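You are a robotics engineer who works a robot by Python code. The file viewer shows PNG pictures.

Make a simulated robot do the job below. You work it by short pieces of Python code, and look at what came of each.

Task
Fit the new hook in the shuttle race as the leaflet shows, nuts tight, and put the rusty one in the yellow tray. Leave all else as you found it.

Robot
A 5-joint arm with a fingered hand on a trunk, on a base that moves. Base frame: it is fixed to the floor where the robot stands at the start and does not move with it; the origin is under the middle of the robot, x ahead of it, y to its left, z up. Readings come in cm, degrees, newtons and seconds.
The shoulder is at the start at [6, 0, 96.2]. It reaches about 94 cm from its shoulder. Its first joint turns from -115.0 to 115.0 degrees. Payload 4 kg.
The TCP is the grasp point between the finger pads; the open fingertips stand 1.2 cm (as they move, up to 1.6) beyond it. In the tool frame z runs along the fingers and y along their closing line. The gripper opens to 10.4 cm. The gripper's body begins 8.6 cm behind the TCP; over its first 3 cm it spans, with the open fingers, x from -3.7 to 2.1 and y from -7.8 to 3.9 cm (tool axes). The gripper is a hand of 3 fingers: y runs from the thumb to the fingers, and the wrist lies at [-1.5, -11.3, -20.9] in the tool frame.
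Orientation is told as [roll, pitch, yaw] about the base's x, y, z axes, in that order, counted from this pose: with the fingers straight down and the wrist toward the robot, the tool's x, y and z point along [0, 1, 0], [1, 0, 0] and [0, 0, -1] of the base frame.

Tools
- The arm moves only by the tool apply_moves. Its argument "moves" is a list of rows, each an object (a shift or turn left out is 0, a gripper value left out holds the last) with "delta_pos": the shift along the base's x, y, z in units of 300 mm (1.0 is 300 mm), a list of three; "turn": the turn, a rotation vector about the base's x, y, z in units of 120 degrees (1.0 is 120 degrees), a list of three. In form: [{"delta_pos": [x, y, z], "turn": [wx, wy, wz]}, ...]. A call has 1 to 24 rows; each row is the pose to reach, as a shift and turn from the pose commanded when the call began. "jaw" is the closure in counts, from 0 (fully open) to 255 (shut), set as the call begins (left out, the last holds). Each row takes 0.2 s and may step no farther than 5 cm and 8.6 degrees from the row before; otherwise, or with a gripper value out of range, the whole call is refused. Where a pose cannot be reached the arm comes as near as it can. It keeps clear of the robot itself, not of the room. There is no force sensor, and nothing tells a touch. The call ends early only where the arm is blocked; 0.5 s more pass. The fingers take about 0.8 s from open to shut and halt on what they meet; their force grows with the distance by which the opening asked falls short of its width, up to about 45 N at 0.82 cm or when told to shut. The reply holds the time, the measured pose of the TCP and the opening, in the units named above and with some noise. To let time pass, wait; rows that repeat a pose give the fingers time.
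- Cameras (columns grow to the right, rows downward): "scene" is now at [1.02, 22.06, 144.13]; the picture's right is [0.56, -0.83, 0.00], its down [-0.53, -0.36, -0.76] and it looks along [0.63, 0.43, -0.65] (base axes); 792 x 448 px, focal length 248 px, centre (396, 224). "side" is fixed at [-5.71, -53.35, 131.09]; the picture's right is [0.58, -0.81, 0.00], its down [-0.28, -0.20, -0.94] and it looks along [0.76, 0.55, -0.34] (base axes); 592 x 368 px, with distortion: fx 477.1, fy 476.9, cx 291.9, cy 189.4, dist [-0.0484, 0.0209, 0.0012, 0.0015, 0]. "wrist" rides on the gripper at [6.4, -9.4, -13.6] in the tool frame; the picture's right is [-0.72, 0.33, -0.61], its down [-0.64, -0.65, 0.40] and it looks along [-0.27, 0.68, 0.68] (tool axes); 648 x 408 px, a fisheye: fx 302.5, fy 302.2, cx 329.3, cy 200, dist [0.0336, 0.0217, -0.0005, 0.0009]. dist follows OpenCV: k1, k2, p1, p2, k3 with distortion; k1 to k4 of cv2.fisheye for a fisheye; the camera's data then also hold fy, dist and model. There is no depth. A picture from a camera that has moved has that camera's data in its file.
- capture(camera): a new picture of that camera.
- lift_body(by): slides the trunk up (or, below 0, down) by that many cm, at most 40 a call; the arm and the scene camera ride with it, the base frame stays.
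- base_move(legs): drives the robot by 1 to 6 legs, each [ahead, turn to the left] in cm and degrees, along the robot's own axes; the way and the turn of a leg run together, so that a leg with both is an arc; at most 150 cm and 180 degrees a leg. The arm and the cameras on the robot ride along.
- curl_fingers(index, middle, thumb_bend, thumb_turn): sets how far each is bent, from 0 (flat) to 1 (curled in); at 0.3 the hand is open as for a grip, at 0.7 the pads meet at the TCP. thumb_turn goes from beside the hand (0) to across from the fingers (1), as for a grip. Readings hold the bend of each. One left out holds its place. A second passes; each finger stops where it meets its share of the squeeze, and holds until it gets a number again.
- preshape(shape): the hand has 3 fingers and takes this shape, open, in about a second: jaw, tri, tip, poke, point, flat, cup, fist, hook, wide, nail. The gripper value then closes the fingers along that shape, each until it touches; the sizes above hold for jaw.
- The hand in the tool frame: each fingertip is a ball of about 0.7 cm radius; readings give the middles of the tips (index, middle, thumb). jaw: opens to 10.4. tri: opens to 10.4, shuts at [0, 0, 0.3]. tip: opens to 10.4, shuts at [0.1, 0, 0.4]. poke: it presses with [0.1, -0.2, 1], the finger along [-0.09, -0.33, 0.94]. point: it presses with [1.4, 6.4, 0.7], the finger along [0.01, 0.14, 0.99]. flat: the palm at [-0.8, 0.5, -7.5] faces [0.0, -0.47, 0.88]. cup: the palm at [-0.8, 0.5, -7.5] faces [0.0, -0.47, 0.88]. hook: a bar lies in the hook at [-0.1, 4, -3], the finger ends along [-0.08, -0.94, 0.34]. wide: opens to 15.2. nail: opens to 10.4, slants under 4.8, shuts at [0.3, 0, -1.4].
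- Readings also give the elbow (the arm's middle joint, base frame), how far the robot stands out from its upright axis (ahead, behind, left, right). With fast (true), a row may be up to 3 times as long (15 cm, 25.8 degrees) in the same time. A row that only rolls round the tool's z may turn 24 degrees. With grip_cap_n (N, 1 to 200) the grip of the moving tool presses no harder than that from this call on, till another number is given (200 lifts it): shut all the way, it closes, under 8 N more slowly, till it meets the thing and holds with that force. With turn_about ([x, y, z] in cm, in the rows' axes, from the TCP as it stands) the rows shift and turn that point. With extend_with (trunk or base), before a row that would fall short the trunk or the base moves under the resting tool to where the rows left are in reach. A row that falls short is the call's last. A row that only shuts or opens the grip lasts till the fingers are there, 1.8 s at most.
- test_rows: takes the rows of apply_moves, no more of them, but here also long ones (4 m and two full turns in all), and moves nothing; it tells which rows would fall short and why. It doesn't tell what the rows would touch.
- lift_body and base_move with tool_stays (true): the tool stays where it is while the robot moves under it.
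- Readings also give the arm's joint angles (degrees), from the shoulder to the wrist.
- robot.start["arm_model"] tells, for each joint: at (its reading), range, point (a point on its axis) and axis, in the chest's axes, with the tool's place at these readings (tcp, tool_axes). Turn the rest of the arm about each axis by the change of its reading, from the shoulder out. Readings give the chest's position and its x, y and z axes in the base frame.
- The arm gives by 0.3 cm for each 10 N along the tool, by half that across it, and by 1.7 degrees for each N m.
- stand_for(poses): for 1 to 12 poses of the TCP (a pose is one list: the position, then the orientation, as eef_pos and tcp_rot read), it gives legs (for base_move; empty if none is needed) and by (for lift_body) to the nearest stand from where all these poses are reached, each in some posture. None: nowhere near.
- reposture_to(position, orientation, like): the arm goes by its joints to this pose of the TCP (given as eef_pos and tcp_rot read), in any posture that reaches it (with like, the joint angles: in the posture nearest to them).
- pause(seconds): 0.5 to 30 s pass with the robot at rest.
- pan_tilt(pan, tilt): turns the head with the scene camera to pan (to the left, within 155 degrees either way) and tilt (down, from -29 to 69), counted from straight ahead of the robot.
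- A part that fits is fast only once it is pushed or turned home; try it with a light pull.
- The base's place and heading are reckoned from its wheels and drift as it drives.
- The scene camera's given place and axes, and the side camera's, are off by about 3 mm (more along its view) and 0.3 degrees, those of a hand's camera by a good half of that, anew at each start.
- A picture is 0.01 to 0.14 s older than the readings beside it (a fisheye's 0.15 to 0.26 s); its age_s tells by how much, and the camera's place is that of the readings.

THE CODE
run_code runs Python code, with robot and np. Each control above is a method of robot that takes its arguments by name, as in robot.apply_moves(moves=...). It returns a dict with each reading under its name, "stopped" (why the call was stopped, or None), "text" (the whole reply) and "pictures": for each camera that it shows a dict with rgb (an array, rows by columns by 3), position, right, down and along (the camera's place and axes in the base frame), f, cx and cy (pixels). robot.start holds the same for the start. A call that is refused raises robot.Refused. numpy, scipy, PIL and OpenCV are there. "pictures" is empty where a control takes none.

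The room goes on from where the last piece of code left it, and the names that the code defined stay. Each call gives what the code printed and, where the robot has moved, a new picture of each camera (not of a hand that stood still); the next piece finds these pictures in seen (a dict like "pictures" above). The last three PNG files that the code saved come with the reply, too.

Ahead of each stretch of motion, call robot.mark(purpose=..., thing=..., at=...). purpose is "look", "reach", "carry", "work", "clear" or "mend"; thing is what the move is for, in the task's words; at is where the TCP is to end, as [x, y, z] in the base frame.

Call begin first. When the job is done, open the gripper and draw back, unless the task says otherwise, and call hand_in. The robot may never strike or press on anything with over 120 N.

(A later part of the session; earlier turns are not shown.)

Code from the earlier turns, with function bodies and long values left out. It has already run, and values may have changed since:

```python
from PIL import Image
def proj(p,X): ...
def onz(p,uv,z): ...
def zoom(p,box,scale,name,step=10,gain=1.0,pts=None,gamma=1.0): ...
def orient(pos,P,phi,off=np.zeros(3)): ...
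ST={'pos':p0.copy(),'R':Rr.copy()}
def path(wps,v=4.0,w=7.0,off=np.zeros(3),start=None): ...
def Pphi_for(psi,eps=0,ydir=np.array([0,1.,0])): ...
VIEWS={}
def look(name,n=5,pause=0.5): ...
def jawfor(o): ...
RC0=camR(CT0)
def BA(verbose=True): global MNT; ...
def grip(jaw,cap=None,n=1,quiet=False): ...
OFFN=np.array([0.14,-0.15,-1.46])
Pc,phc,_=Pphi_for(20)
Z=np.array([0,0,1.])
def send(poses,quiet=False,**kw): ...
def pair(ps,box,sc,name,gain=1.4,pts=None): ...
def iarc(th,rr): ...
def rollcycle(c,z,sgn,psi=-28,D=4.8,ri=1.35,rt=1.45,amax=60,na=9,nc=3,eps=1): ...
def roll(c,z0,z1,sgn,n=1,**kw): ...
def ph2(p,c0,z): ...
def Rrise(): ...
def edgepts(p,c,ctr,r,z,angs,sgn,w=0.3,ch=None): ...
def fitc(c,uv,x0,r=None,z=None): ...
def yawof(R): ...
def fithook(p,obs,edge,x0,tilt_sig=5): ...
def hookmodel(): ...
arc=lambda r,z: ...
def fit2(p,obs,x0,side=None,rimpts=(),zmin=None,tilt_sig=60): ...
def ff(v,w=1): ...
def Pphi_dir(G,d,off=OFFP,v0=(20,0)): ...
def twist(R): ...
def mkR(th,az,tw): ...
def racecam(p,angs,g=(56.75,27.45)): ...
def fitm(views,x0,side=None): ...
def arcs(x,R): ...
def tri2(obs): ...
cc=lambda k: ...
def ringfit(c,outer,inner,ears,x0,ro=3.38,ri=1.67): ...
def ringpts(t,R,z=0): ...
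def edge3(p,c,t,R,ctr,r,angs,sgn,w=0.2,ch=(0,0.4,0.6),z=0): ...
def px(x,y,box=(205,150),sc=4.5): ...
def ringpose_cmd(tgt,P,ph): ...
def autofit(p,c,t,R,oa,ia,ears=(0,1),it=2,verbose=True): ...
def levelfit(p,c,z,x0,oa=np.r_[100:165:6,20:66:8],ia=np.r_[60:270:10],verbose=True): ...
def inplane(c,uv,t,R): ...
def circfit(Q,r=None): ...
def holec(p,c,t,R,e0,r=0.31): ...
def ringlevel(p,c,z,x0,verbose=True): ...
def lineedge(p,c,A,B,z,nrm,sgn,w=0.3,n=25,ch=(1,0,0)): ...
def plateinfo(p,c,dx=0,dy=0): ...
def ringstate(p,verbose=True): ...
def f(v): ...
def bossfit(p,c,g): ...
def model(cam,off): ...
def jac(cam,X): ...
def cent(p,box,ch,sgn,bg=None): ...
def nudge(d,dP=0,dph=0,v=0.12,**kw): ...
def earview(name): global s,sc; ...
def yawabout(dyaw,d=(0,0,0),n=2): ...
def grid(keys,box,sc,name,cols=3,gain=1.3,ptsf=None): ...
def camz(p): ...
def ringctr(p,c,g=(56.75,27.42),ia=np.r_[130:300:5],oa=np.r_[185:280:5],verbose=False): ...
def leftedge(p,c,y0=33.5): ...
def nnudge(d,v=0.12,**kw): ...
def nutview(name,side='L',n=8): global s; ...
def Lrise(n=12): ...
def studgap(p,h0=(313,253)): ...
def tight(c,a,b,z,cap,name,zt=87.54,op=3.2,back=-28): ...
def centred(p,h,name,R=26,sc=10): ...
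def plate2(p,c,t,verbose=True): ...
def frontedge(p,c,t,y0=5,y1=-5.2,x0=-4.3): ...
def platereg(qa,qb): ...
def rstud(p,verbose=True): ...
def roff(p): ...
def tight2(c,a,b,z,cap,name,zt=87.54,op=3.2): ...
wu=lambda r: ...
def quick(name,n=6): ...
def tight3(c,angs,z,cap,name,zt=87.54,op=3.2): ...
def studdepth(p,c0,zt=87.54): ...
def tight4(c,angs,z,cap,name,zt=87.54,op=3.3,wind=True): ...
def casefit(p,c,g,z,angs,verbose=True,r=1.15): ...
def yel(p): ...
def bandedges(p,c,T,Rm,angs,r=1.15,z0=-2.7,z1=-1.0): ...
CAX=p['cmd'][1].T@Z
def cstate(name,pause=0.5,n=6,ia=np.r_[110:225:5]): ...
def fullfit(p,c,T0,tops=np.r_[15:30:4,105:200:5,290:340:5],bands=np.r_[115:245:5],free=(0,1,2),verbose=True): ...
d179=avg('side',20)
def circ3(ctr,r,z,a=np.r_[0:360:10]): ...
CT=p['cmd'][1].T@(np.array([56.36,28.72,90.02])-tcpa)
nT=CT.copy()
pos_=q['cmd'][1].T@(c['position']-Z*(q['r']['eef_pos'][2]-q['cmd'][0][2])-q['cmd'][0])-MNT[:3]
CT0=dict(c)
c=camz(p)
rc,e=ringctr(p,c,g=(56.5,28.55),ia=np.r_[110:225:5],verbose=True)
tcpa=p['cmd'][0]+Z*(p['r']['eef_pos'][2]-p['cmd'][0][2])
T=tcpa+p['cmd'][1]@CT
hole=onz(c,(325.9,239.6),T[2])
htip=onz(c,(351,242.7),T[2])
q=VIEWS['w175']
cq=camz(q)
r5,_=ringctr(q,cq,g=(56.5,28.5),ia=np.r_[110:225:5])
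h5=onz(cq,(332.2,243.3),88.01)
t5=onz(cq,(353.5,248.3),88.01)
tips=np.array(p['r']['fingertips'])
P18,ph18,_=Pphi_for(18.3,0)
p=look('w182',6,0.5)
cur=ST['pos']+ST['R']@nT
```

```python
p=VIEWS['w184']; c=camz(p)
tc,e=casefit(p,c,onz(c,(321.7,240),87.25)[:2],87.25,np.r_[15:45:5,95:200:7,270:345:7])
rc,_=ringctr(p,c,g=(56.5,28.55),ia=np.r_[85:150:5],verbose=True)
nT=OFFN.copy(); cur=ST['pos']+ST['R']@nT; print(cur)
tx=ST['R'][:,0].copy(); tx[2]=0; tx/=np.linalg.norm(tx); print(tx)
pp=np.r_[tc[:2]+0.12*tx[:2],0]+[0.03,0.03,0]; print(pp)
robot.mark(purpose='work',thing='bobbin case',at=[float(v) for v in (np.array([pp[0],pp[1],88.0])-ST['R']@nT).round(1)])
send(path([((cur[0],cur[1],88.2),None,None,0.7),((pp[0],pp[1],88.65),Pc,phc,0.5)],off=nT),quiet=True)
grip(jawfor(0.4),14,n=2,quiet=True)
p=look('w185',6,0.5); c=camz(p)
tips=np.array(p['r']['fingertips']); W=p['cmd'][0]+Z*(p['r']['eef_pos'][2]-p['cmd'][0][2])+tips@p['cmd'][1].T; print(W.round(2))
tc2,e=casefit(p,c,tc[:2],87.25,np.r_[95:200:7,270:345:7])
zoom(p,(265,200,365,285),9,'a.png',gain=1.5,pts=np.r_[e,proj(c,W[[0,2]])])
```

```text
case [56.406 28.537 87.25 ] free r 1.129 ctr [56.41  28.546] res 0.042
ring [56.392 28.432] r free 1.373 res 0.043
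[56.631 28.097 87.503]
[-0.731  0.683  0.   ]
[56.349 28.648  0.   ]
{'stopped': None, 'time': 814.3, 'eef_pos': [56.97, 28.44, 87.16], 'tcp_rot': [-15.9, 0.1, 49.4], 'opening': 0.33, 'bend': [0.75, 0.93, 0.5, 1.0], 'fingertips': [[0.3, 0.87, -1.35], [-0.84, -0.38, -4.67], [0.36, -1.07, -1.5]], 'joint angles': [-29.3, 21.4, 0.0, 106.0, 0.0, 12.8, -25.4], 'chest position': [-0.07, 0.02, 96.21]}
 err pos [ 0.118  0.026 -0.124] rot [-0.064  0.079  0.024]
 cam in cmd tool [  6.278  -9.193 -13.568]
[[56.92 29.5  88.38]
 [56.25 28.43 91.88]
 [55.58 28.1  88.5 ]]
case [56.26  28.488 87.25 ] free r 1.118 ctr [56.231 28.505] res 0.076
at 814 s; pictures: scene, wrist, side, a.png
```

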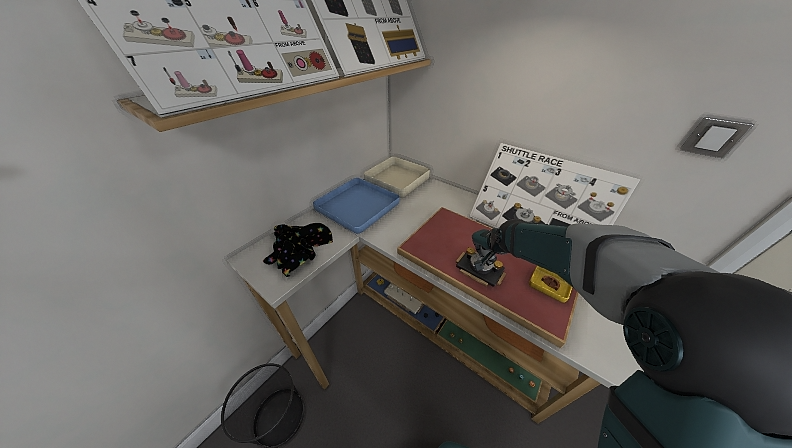

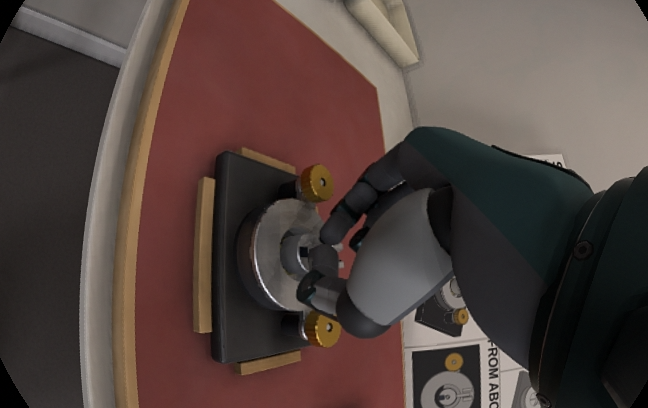

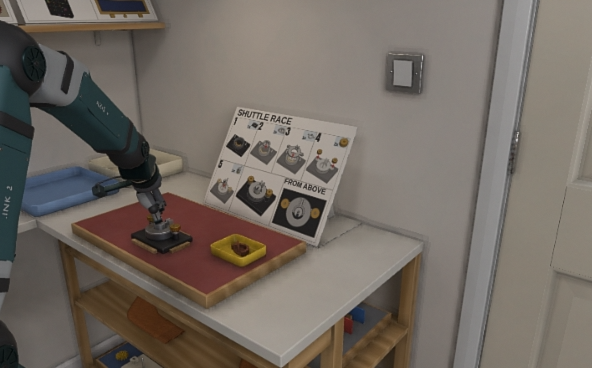

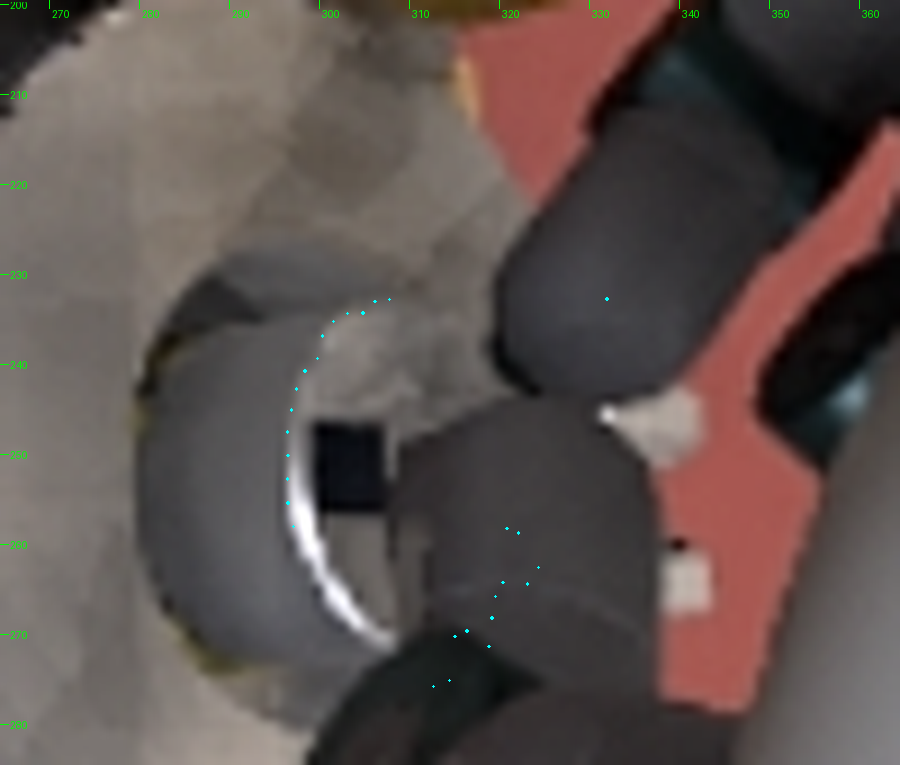

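```python
send(path([((56.39,28.50,88.25),None,None,0.2),((56.39,28.50,87.75),None,None,0.13)],off=nT),jaw=jawfor(0.25),quiet=True)
p=look('w186',6,0.5)
zoom(p,(265,200,365,285),9,'a.png',gain=1.5)
```

```text
{'stopped': None, 'time': 816.5, 'eef_pos': [57.05, 28.44, 86.69], 'tcp_rot': [-16.0, -0.2, 49.2], 'opening': 0.4, 'bend': [0.75, 0.93, 0.5, 1.0], 'fingertips': [[0.34, 0.81, -1.38], [-0.84, -0.38, -4.67], [0.17, -0.89, -1.5]], 'joint angles': [-29.3, 22.0, 0.0, 106.3, 0.0, 11.6, -25.3], 'chest position': [-0.1, -0.02, 96.22]}
 err pos [0.157 0.176 0.306] rot [ 0.098 -0.193 -0.029]
 cam in cmd tool [  6.144  -9.168 -14.018]
at 816 s; pictures: scene, wrist, side, a.png
```

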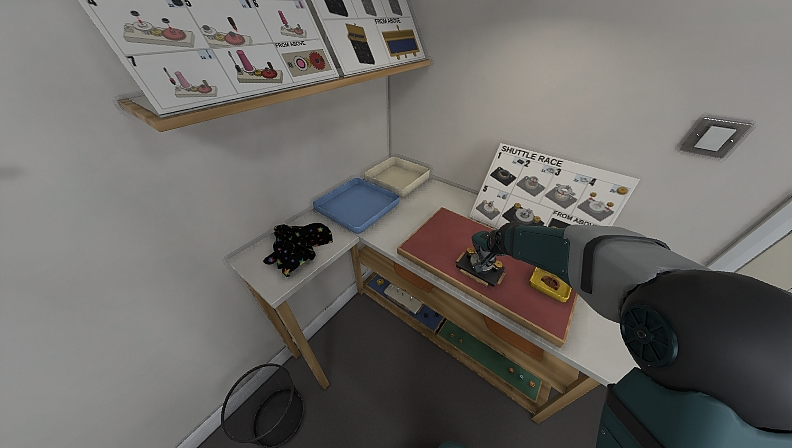

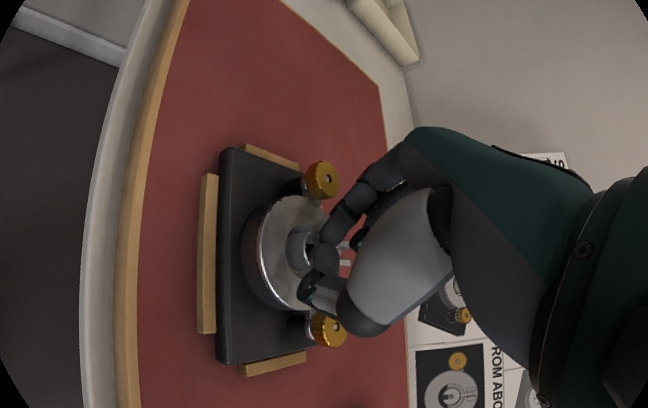

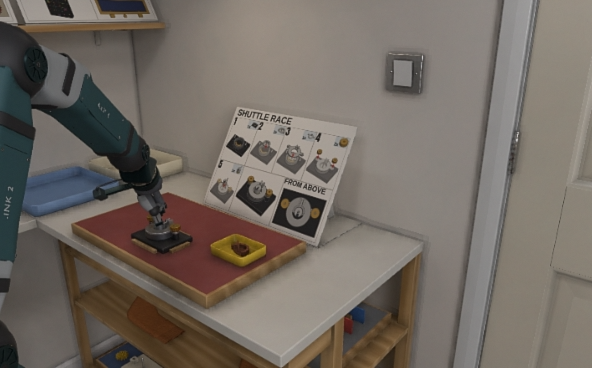

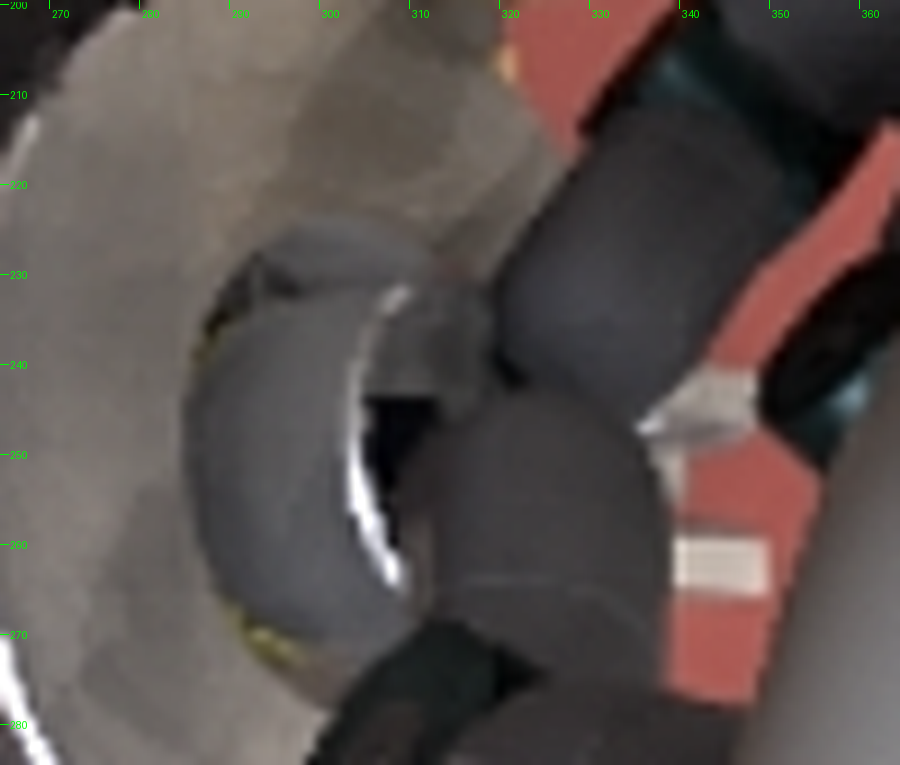

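```python
send(path([((56.39,28.50,87.48),None,None,0.14),((56.39,28.50,87.48),None,None)],off=nT))
pa=quick('w187',5)
send(path([((56.39,28.50,88.45),None,None,0.5)],off=nT),quiet=True)
P22,ph22,_=Pphi_for(22,0)
gp=np.array([56.52,28.44,0])
send(path([(gp+[0,0,88.5],P22,ph22,0.05)],off=nT),jaw=jawfor(2.9),quiet=True)
print(ST['r']['opening'])
p=look('w188',6,0.5); c=camz(p)
tc,e=casefit(p,c,(56.4,28.52),87.25,np.r_[15:200:7,290:345:7])
tips=np.array(p['r']['fingertips']); W=p['cmd'][0]+Z*(p['r']['eef_pos'][2]-p['cmd'][0][2])+tips@p['cmd'][1].T; print(W.round(2))
pair([pa,p],(265,205,360,290),8,'a.png',gain=1.5)
```

```text
{'stopped': None, 'time': 817.4, 'eef_pos': [57.07, 28.49, 86.69], 'tcp_rot': [-16.1, -0.5, 49.2], 'opening': 0.28, 'bend': [0.75, 0.93, 0.5, 1.0], 'fingertips': [[0.34, 0.81, -1.38], [-0.84, -0.38, -4.67], [0.25, -0.91, -1.52]], 'joint angles': [-29.3, 22.1, 0.0, 106.4, 0.0, 11.3, -25.3], 'chest position': [-0.13, -0.04, 96.22]}
 err pos [0.177 0.226 0.576] rot [ 0.26  -0.465 -0.029]
2.97
{'stopped': None, 'time': 819.9, 'eef_pos': [57.2, 28.21, 87.06], 'tcp_rot': [-17.6, 0.2, 51.1], 'opening': 2.97, 'bend': [0.7, 0.93, 0.5, 1.0], 'fingertips': [[0.2, 2.17, -1.38], [-0.84, -0.38, -4.67], [0.3, -2.2, -1.54]], 'joint angles': [-29.2, 21.6, 0.0, 106.4, 0.0, 11.7, -27.9], 'chest position': [-0.07, 0.02, 96.21]}
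 err pos [ 0.135  0.015 -0.092] rot [-0.078  0.222 -0.159]
 cam in cmd tool [  6.25   -9.104 -13.491]
case [56.411 28.525 87.25 ] free r 1.151 ctr [56.411 28.524] res 0.043
[[57.95 30.27 88.31]
 [56.34 28.29 91.76]
 [55.1  26.95 88.44]]
at 820 s; pictures: scene, wrist, side, _t.png, a.png
```

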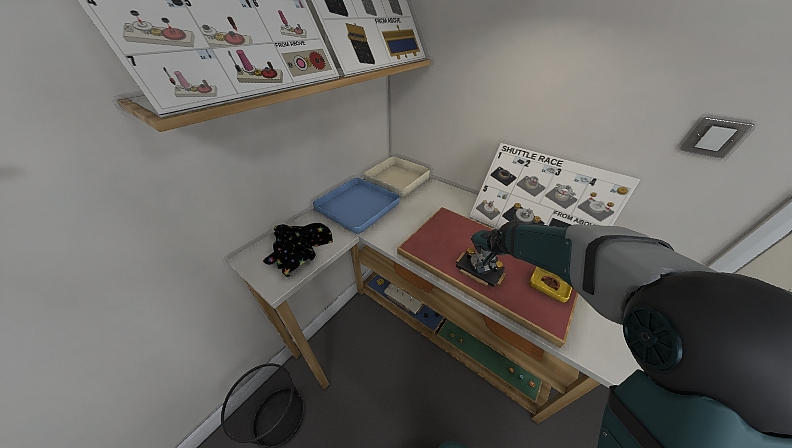

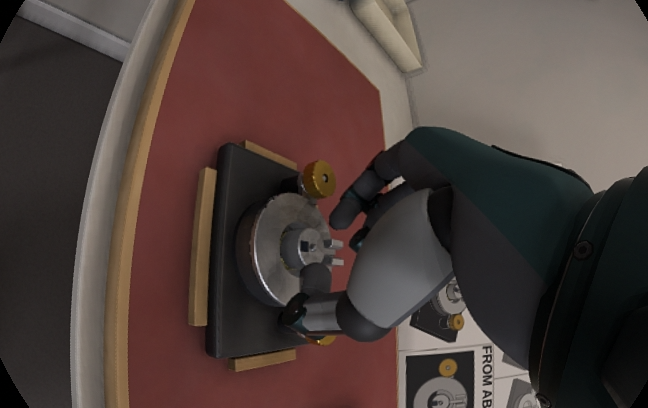

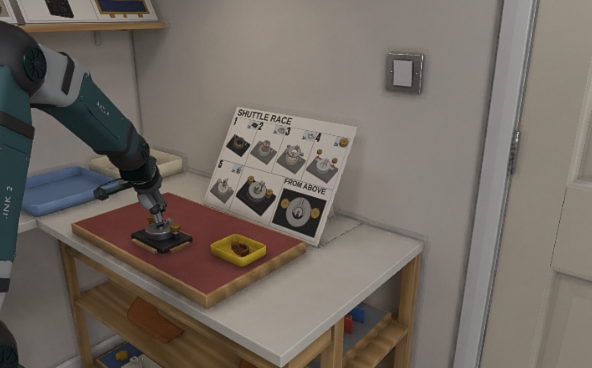

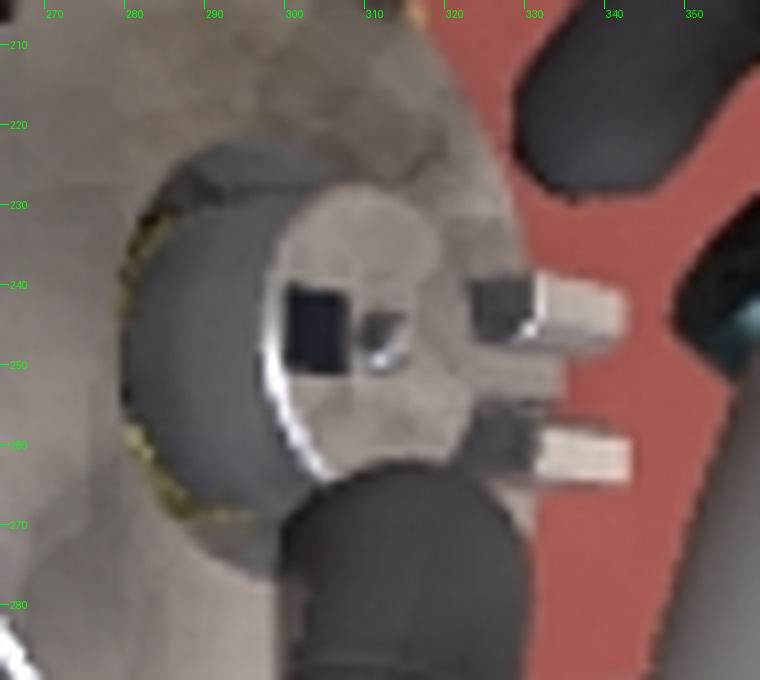

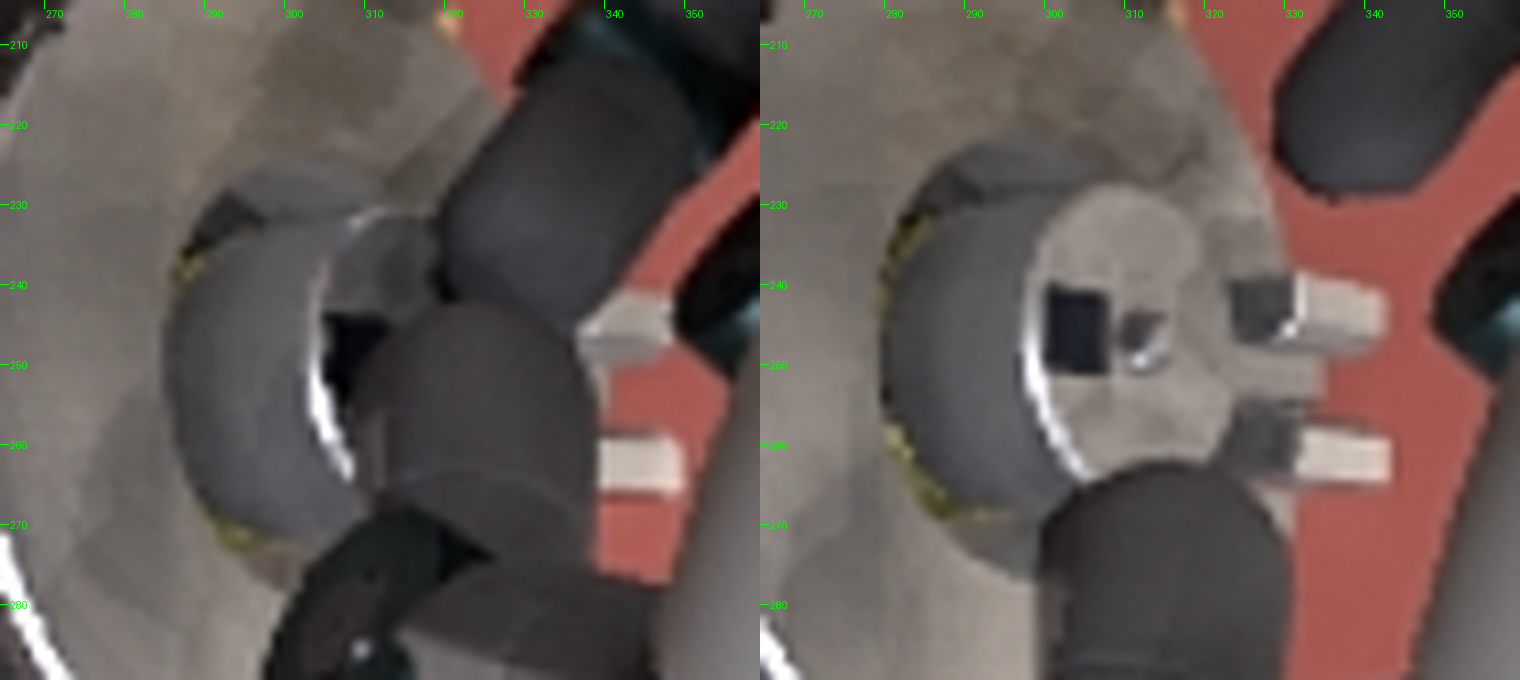

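```python
send(path([((56.47,28.47,87.22),None,None,0.45)],off=nT),quiet=True)
p0=quick('w189',5); print((np.array(ST['r']['eef_pos'])-ST['pos']).round(2))
grip(255,1,n=1)
for i in range(3):
    if ST['r']['opening']>2.0:
        ST['r']=robot.pause(seconds=0.6); print(ST['r']['opening'])
p1=look('w190',5,0.5)
grid(['w189','w190'],(280,205,365,285),8,'b.png',cols=2,gain=1.5)
```

```text
[ 0.16  0.07 -0.08]
{'stopped': None, 'time': 822.1, 'eef_pos': [57.16, 28.27, 85.78], 'tcp_rot': [-17.5, -0.1, 50.9], 'opening': 2.11, 'bend': [0.72, 0.94, 0.5, 1.0], 'fingertips': [[0.29, 1.57, -1.34], [-0.9, -0.38, -4.93], [0.25, -1.91, -1.53]], 'joint angles': [-29.3, 22.6, 0.0, 107.2, 0.0, 9.8, -27.6], 'chest position': [-0.06, 0.01, 96.21]}
 err pos [ 0.145  0.044 -0.092] rot [ 0.219  0.112 -0.409]
2.03
2.03
2.03
{'stopped': None, 'time': 824.4, 'eef_pos': [57.15, 28.27, 85.79], 'tcp_rot': [-17.5, -0.1, 51.0], 'opening': 2.03, 'bend': [0.72, 0.94, 0.5, 1.0], 'fingertips': [[0.29, 1.57, -1.34], [-0.9, -0.38, -4.93], [0.25, -1.91, -1.53]], 'joint angles': [-29.3, 22.6, 0.0, 107.2, 0.0, 9.8, -27.6], 'chest position': [-0.06, -0.0, 96.21]}
 err pos [ 0.135  0.044 -0.082] rot [ 0.219  0.112 -0.309]
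 cam in cmd tool [  6.225  -9.13  -13.63 ]
at 824 s; pictures: scene, wrist, side, _t.png, b.png
```

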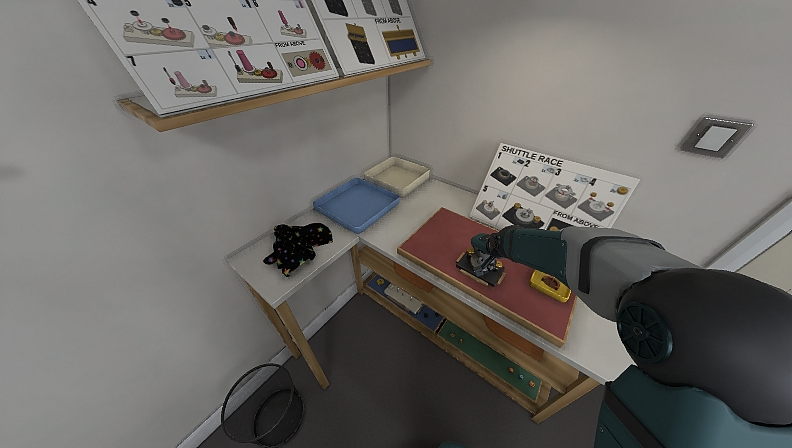

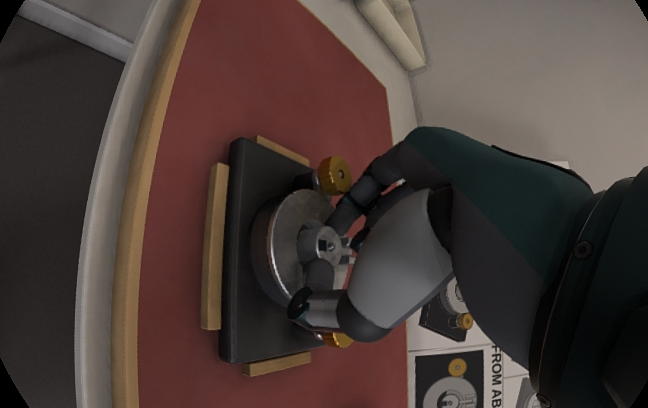

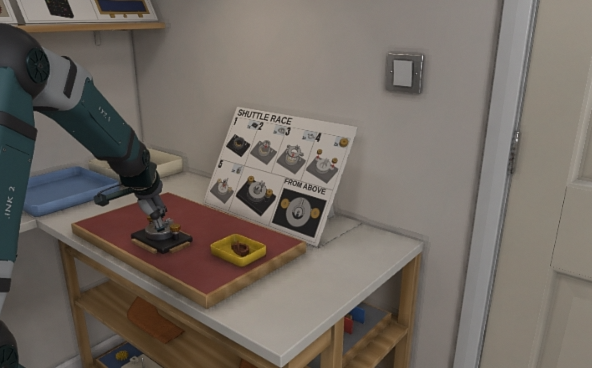

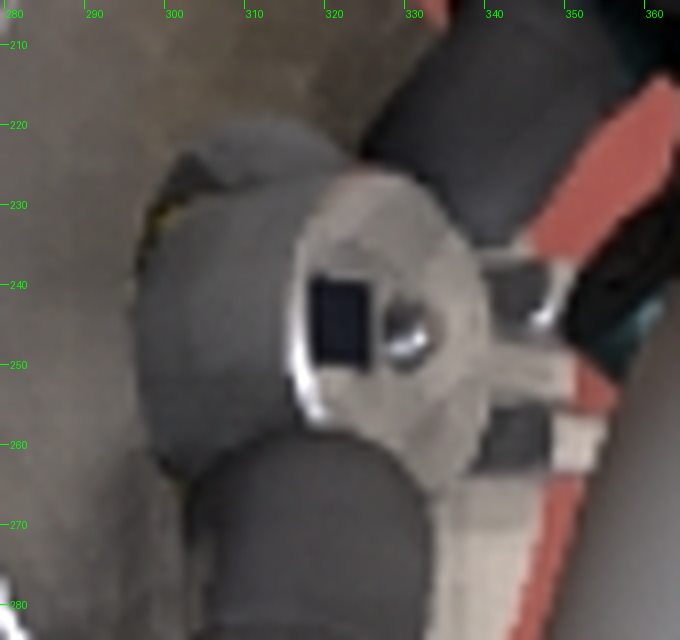

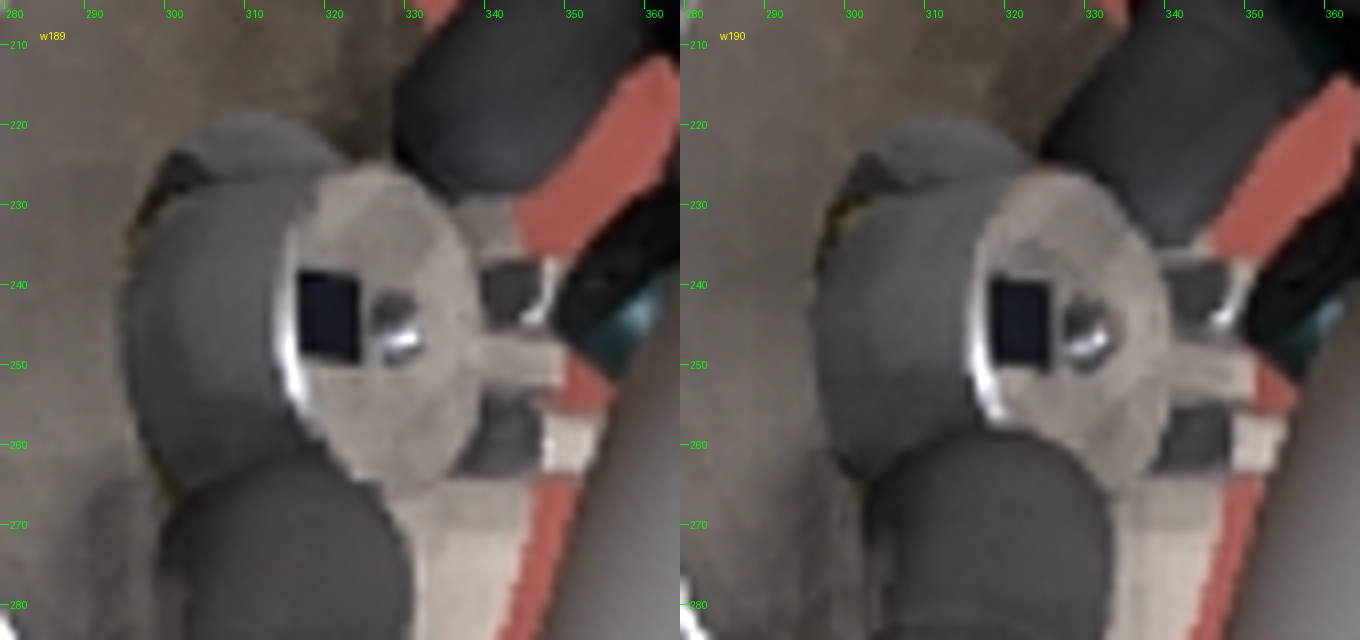

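```python
send(path([((56.47,28.47,87.75),None,None,0.14)],off=nT),quiet=True)
p2=look('w191',6,0.5)
grid(['w190','w191'],(280,205,365,285),8,'b.png',cols=2,gain=1.5)
```

```text
{'stopped': None, 'time': 825.9, 'eef_pos': [57.29, 28.4, 86.26], 'tcp_rot': [-17.6, 0.0, 51.2], 'opening': 1.99, 'bend': [0.72, 0.94, 0.5, 1.0], 'fingertips': [[0.29, 1.57, -1.34], [-0.9, -0.38, -4.93], [0.25, -1.91, -1.53]], 'joint angles': [-29.3, 22.2, 0.0, 106.8, 0.0, 10.6, -27.8], 'chest position': [-0.07, 0.02, 96.21]}
 err pos [ 0.275  0.174 -0.142] rot [ 0.078  0.097 -0.109]
 cam in cmd tool [  6.22   -9.034 -13.566]
at 826 s; pictures: scene, wrist, side, _t.png, b.png
```

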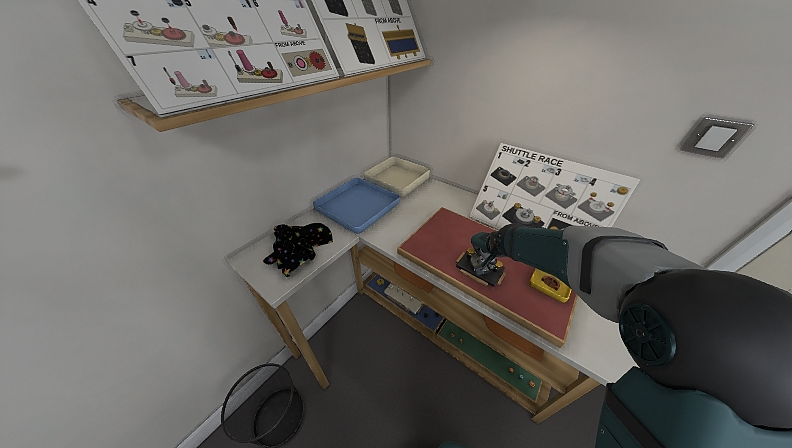

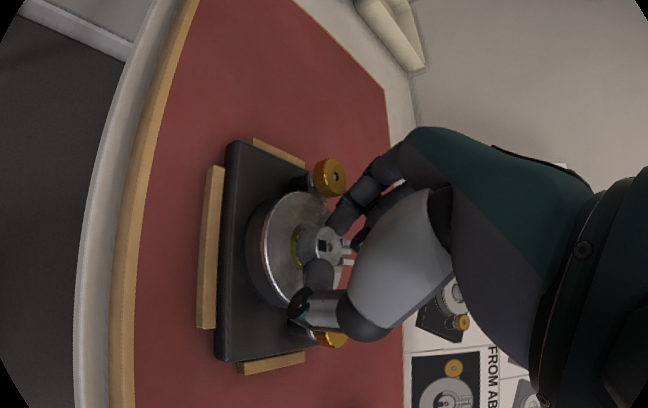

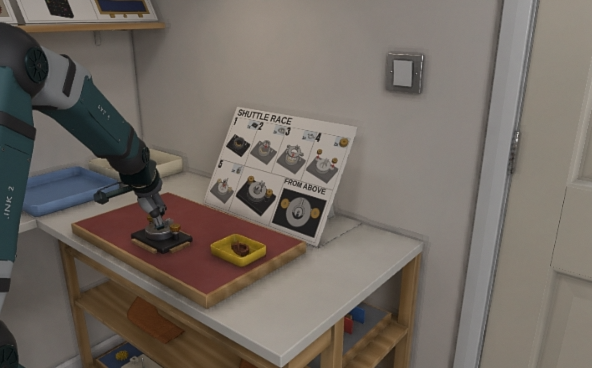

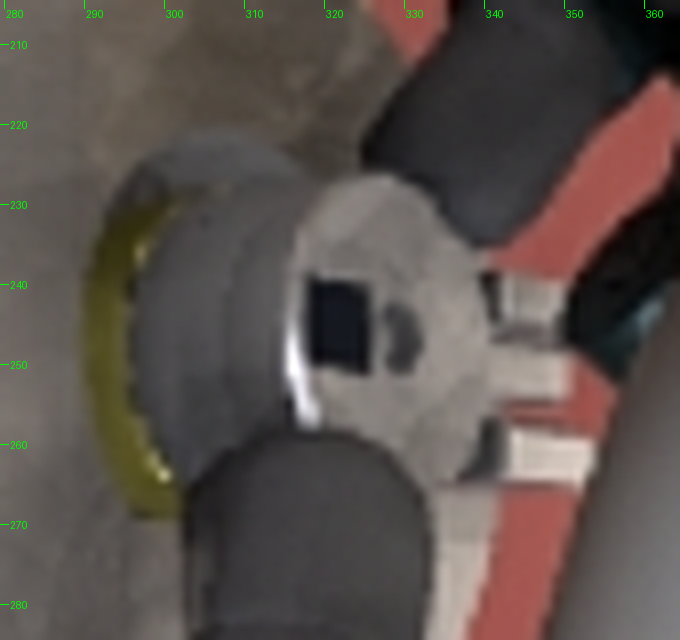

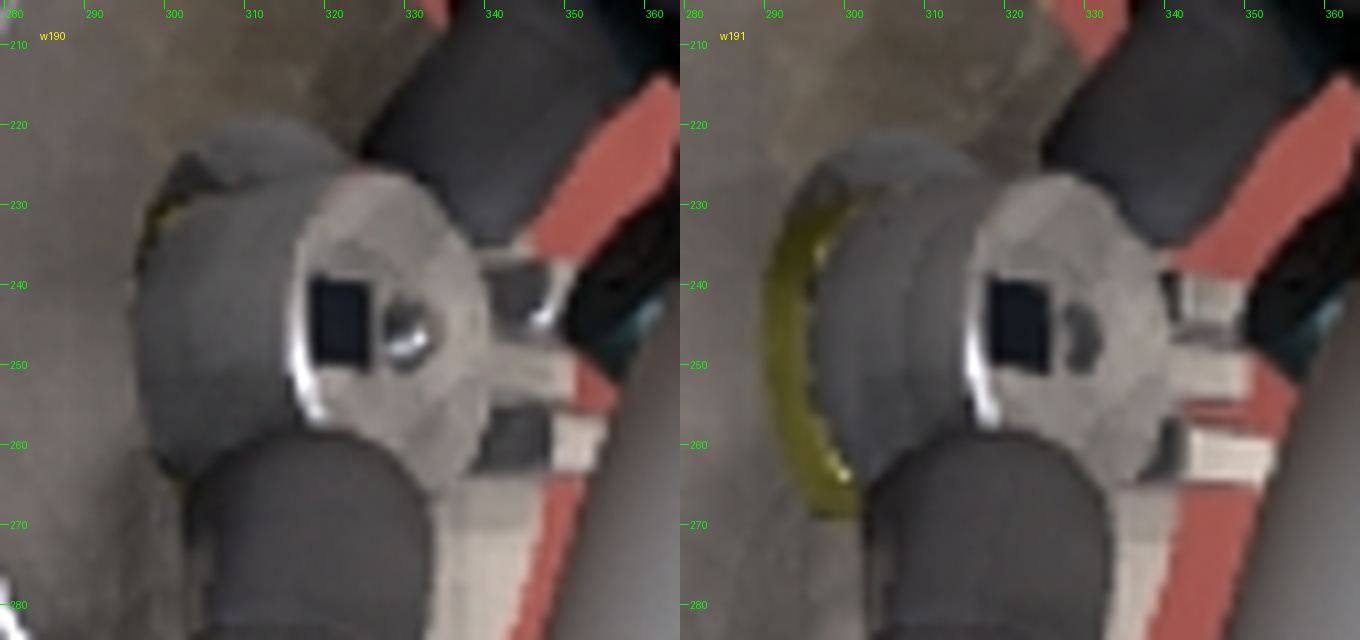

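```python
import linecache,re
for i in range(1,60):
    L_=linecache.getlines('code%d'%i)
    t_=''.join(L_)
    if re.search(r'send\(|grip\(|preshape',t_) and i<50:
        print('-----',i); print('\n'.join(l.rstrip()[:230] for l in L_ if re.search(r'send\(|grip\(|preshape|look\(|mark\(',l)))
grid(['w4','w5','w6','w10','w11','w12'],(270,195,385,300),5,'b.png',cols=3,gain=1.5)
```

```text
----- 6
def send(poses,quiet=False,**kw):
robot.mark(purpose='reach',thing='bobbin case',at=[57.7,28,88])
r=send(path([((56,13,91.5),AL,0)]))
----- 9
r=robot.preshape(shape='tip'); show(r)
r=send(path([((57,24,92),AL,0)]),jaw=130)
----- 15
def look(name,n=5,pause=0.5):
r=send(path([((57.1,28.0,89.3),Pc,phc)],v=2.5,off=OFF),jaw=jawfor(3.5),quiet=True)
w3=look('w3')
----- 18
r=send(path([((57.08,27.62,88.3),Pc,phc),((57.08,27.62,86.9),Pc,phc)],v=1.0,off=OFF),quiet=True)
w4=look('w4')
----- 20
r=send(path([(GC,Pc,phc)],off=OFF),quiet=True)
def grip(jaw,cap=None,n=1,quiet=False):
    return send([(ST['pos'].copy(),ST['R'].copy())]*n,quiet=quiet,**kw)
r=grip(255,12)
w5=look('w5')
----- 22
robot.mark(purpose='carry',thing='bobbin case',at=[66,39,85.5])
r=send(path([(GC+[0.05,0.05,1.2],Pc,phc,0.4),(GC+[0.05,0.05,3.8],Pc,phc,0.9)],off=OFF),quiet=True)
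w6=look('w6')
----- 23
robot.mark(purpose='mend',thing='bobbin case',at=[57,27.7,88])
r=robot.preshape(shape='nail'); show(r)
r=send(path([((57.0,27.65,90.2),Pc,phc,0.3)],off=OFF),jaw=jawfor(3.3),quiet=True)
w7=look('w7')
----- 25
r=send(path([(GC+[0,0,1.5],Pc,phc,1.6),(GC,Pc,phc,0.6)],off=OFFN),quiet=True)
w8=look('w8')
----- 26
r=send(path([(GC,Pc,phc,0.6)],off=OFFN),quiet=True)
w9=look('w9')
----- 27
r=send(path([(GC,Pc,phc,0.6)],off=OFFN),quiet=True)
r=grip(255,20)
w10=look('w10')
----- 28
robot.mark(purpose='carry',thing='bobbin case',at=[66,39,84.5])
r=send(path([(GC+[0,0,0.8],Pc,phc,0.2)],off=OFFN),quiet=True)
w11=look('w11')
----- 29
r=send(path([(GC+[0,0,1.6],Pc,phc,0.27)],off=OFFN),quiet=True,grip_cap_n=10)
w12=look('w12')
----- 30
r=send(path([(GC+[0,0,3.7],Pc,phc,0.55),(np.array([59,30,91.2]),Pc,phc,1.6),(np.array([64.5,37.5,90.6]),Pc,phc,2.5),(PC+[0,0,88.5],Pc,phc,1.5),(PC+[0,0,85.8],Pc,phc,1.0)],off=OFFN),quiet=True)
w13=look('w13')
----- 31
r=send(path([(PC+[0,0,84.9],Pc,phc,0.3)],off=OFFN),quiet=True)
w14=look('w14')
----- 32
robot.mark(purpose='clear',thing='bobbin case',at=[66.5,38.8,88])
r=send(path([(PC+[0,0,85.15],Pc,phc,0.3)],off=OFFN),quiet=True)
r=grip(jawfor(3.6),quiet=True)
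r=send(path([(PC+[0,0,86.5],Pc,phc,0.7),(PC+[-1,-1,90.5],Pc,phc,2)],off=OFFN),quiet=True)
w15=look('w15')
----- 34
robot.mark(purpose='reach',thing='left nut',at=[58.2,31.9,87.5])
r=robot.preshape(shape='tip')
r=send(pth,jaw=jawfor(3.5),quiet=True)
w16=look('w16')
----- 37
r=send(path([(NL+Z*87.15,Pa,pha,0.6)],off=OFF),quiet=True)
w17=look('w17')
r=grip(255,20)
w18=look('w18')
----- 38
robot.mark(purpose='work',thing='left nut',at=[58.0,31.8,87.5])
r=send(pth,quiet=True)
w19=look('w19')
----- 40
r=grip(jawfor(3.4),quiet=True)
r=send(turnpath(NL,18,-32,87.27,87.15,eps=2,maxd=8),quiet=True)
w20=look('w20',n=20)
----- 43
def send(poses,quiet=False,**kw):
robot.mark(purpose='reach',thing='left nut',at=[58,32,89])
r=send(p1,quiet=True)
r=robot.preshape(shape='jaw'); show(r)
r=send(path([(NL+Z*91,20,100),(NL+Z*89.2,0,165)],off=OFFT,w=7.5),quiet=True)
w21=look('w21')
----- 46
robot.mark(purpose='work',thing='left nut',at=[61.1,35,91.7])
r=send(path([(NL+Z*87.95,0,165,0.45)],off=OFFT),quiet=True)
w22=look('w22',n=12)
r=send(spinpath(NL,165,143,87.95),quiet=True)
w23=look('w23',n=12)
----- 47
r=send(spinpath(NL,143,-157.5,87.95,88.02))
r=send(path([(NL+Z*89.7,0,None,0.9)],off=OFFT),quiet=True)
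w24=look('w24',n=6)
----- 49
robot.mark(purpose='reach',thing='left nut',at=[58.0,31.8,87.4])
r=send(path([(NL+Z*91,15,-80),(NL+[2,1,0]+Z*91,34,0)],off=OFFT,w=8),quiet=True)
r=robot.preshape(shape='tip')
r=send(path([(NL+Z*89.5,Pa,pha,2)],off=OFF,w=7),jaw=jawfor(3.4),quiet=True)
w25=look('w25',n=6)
at 826 s; pictures: _t.png, b.png
```

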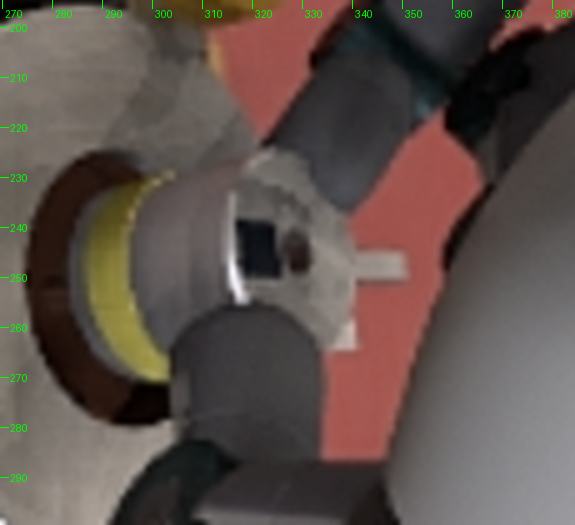

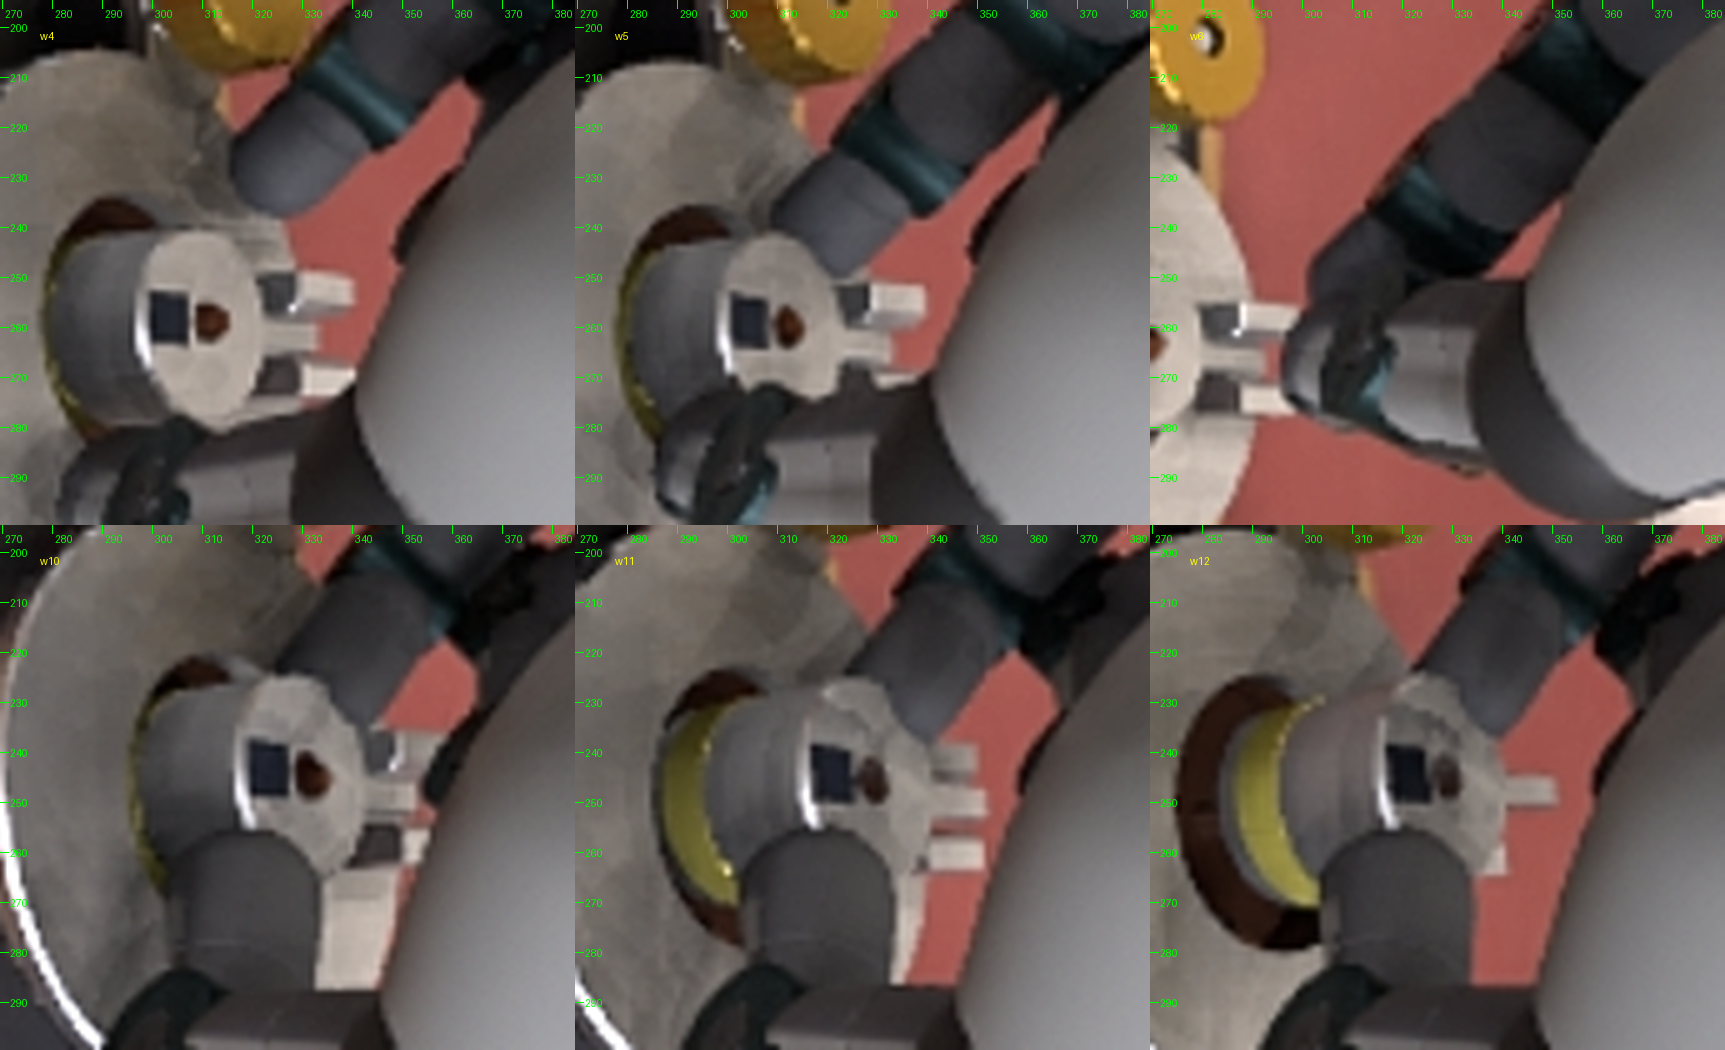

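```python
p=VIEWS['w168']
zoom(p,(205,0,305,100),9,'a.png',gain=1.3,step=0)
# views that see the upper row of the leaflet
L3=np.array([78,22,100.])
best=[]
for k,q in VIEWS.items():
    a=q['rgb'].astype(int); red=(a[...,0]>120)&(a[...,0]-a[...,1]>85)&(a[...,0]-a[...,2]>85)&(a[...,1]<60)
    best.append((red.sum(),k))
best.sort(reverse=True); print(best[:12])
ks=[k for _,k in best[:4]]
Image.fromarray(np.vstack([np.hstack([VIEWS[ks[0]]['rgb'],VIEWS[ks[1]]['rgb']]),np.hstack([VIEWS[ks[2]]['rgb'],VIEWS[ks[3]]['rgb']])])).save('b.png')
zoom(d179,(200,100,360,245),6,'c.png',gain=1.2,step=0)
```

```text
[(np.int64(25), 'w131'), (np.int64(23), 'w147'), (np.int64(23), 'w132'), (np.int64(19), 'w146'), (np.int64(18), 'w70'), (np.int64(18), 'w130'), (np.int64(16), 'w145'), (np.int64(15), 'w112'), (np.int64(13), 'w116'), (np.int64(12), 'w22'), (np.int64(12), 'w119'), (np.int64(11), 'w77')]
at 826 s; pictures: a.png, b.png, c.png
```

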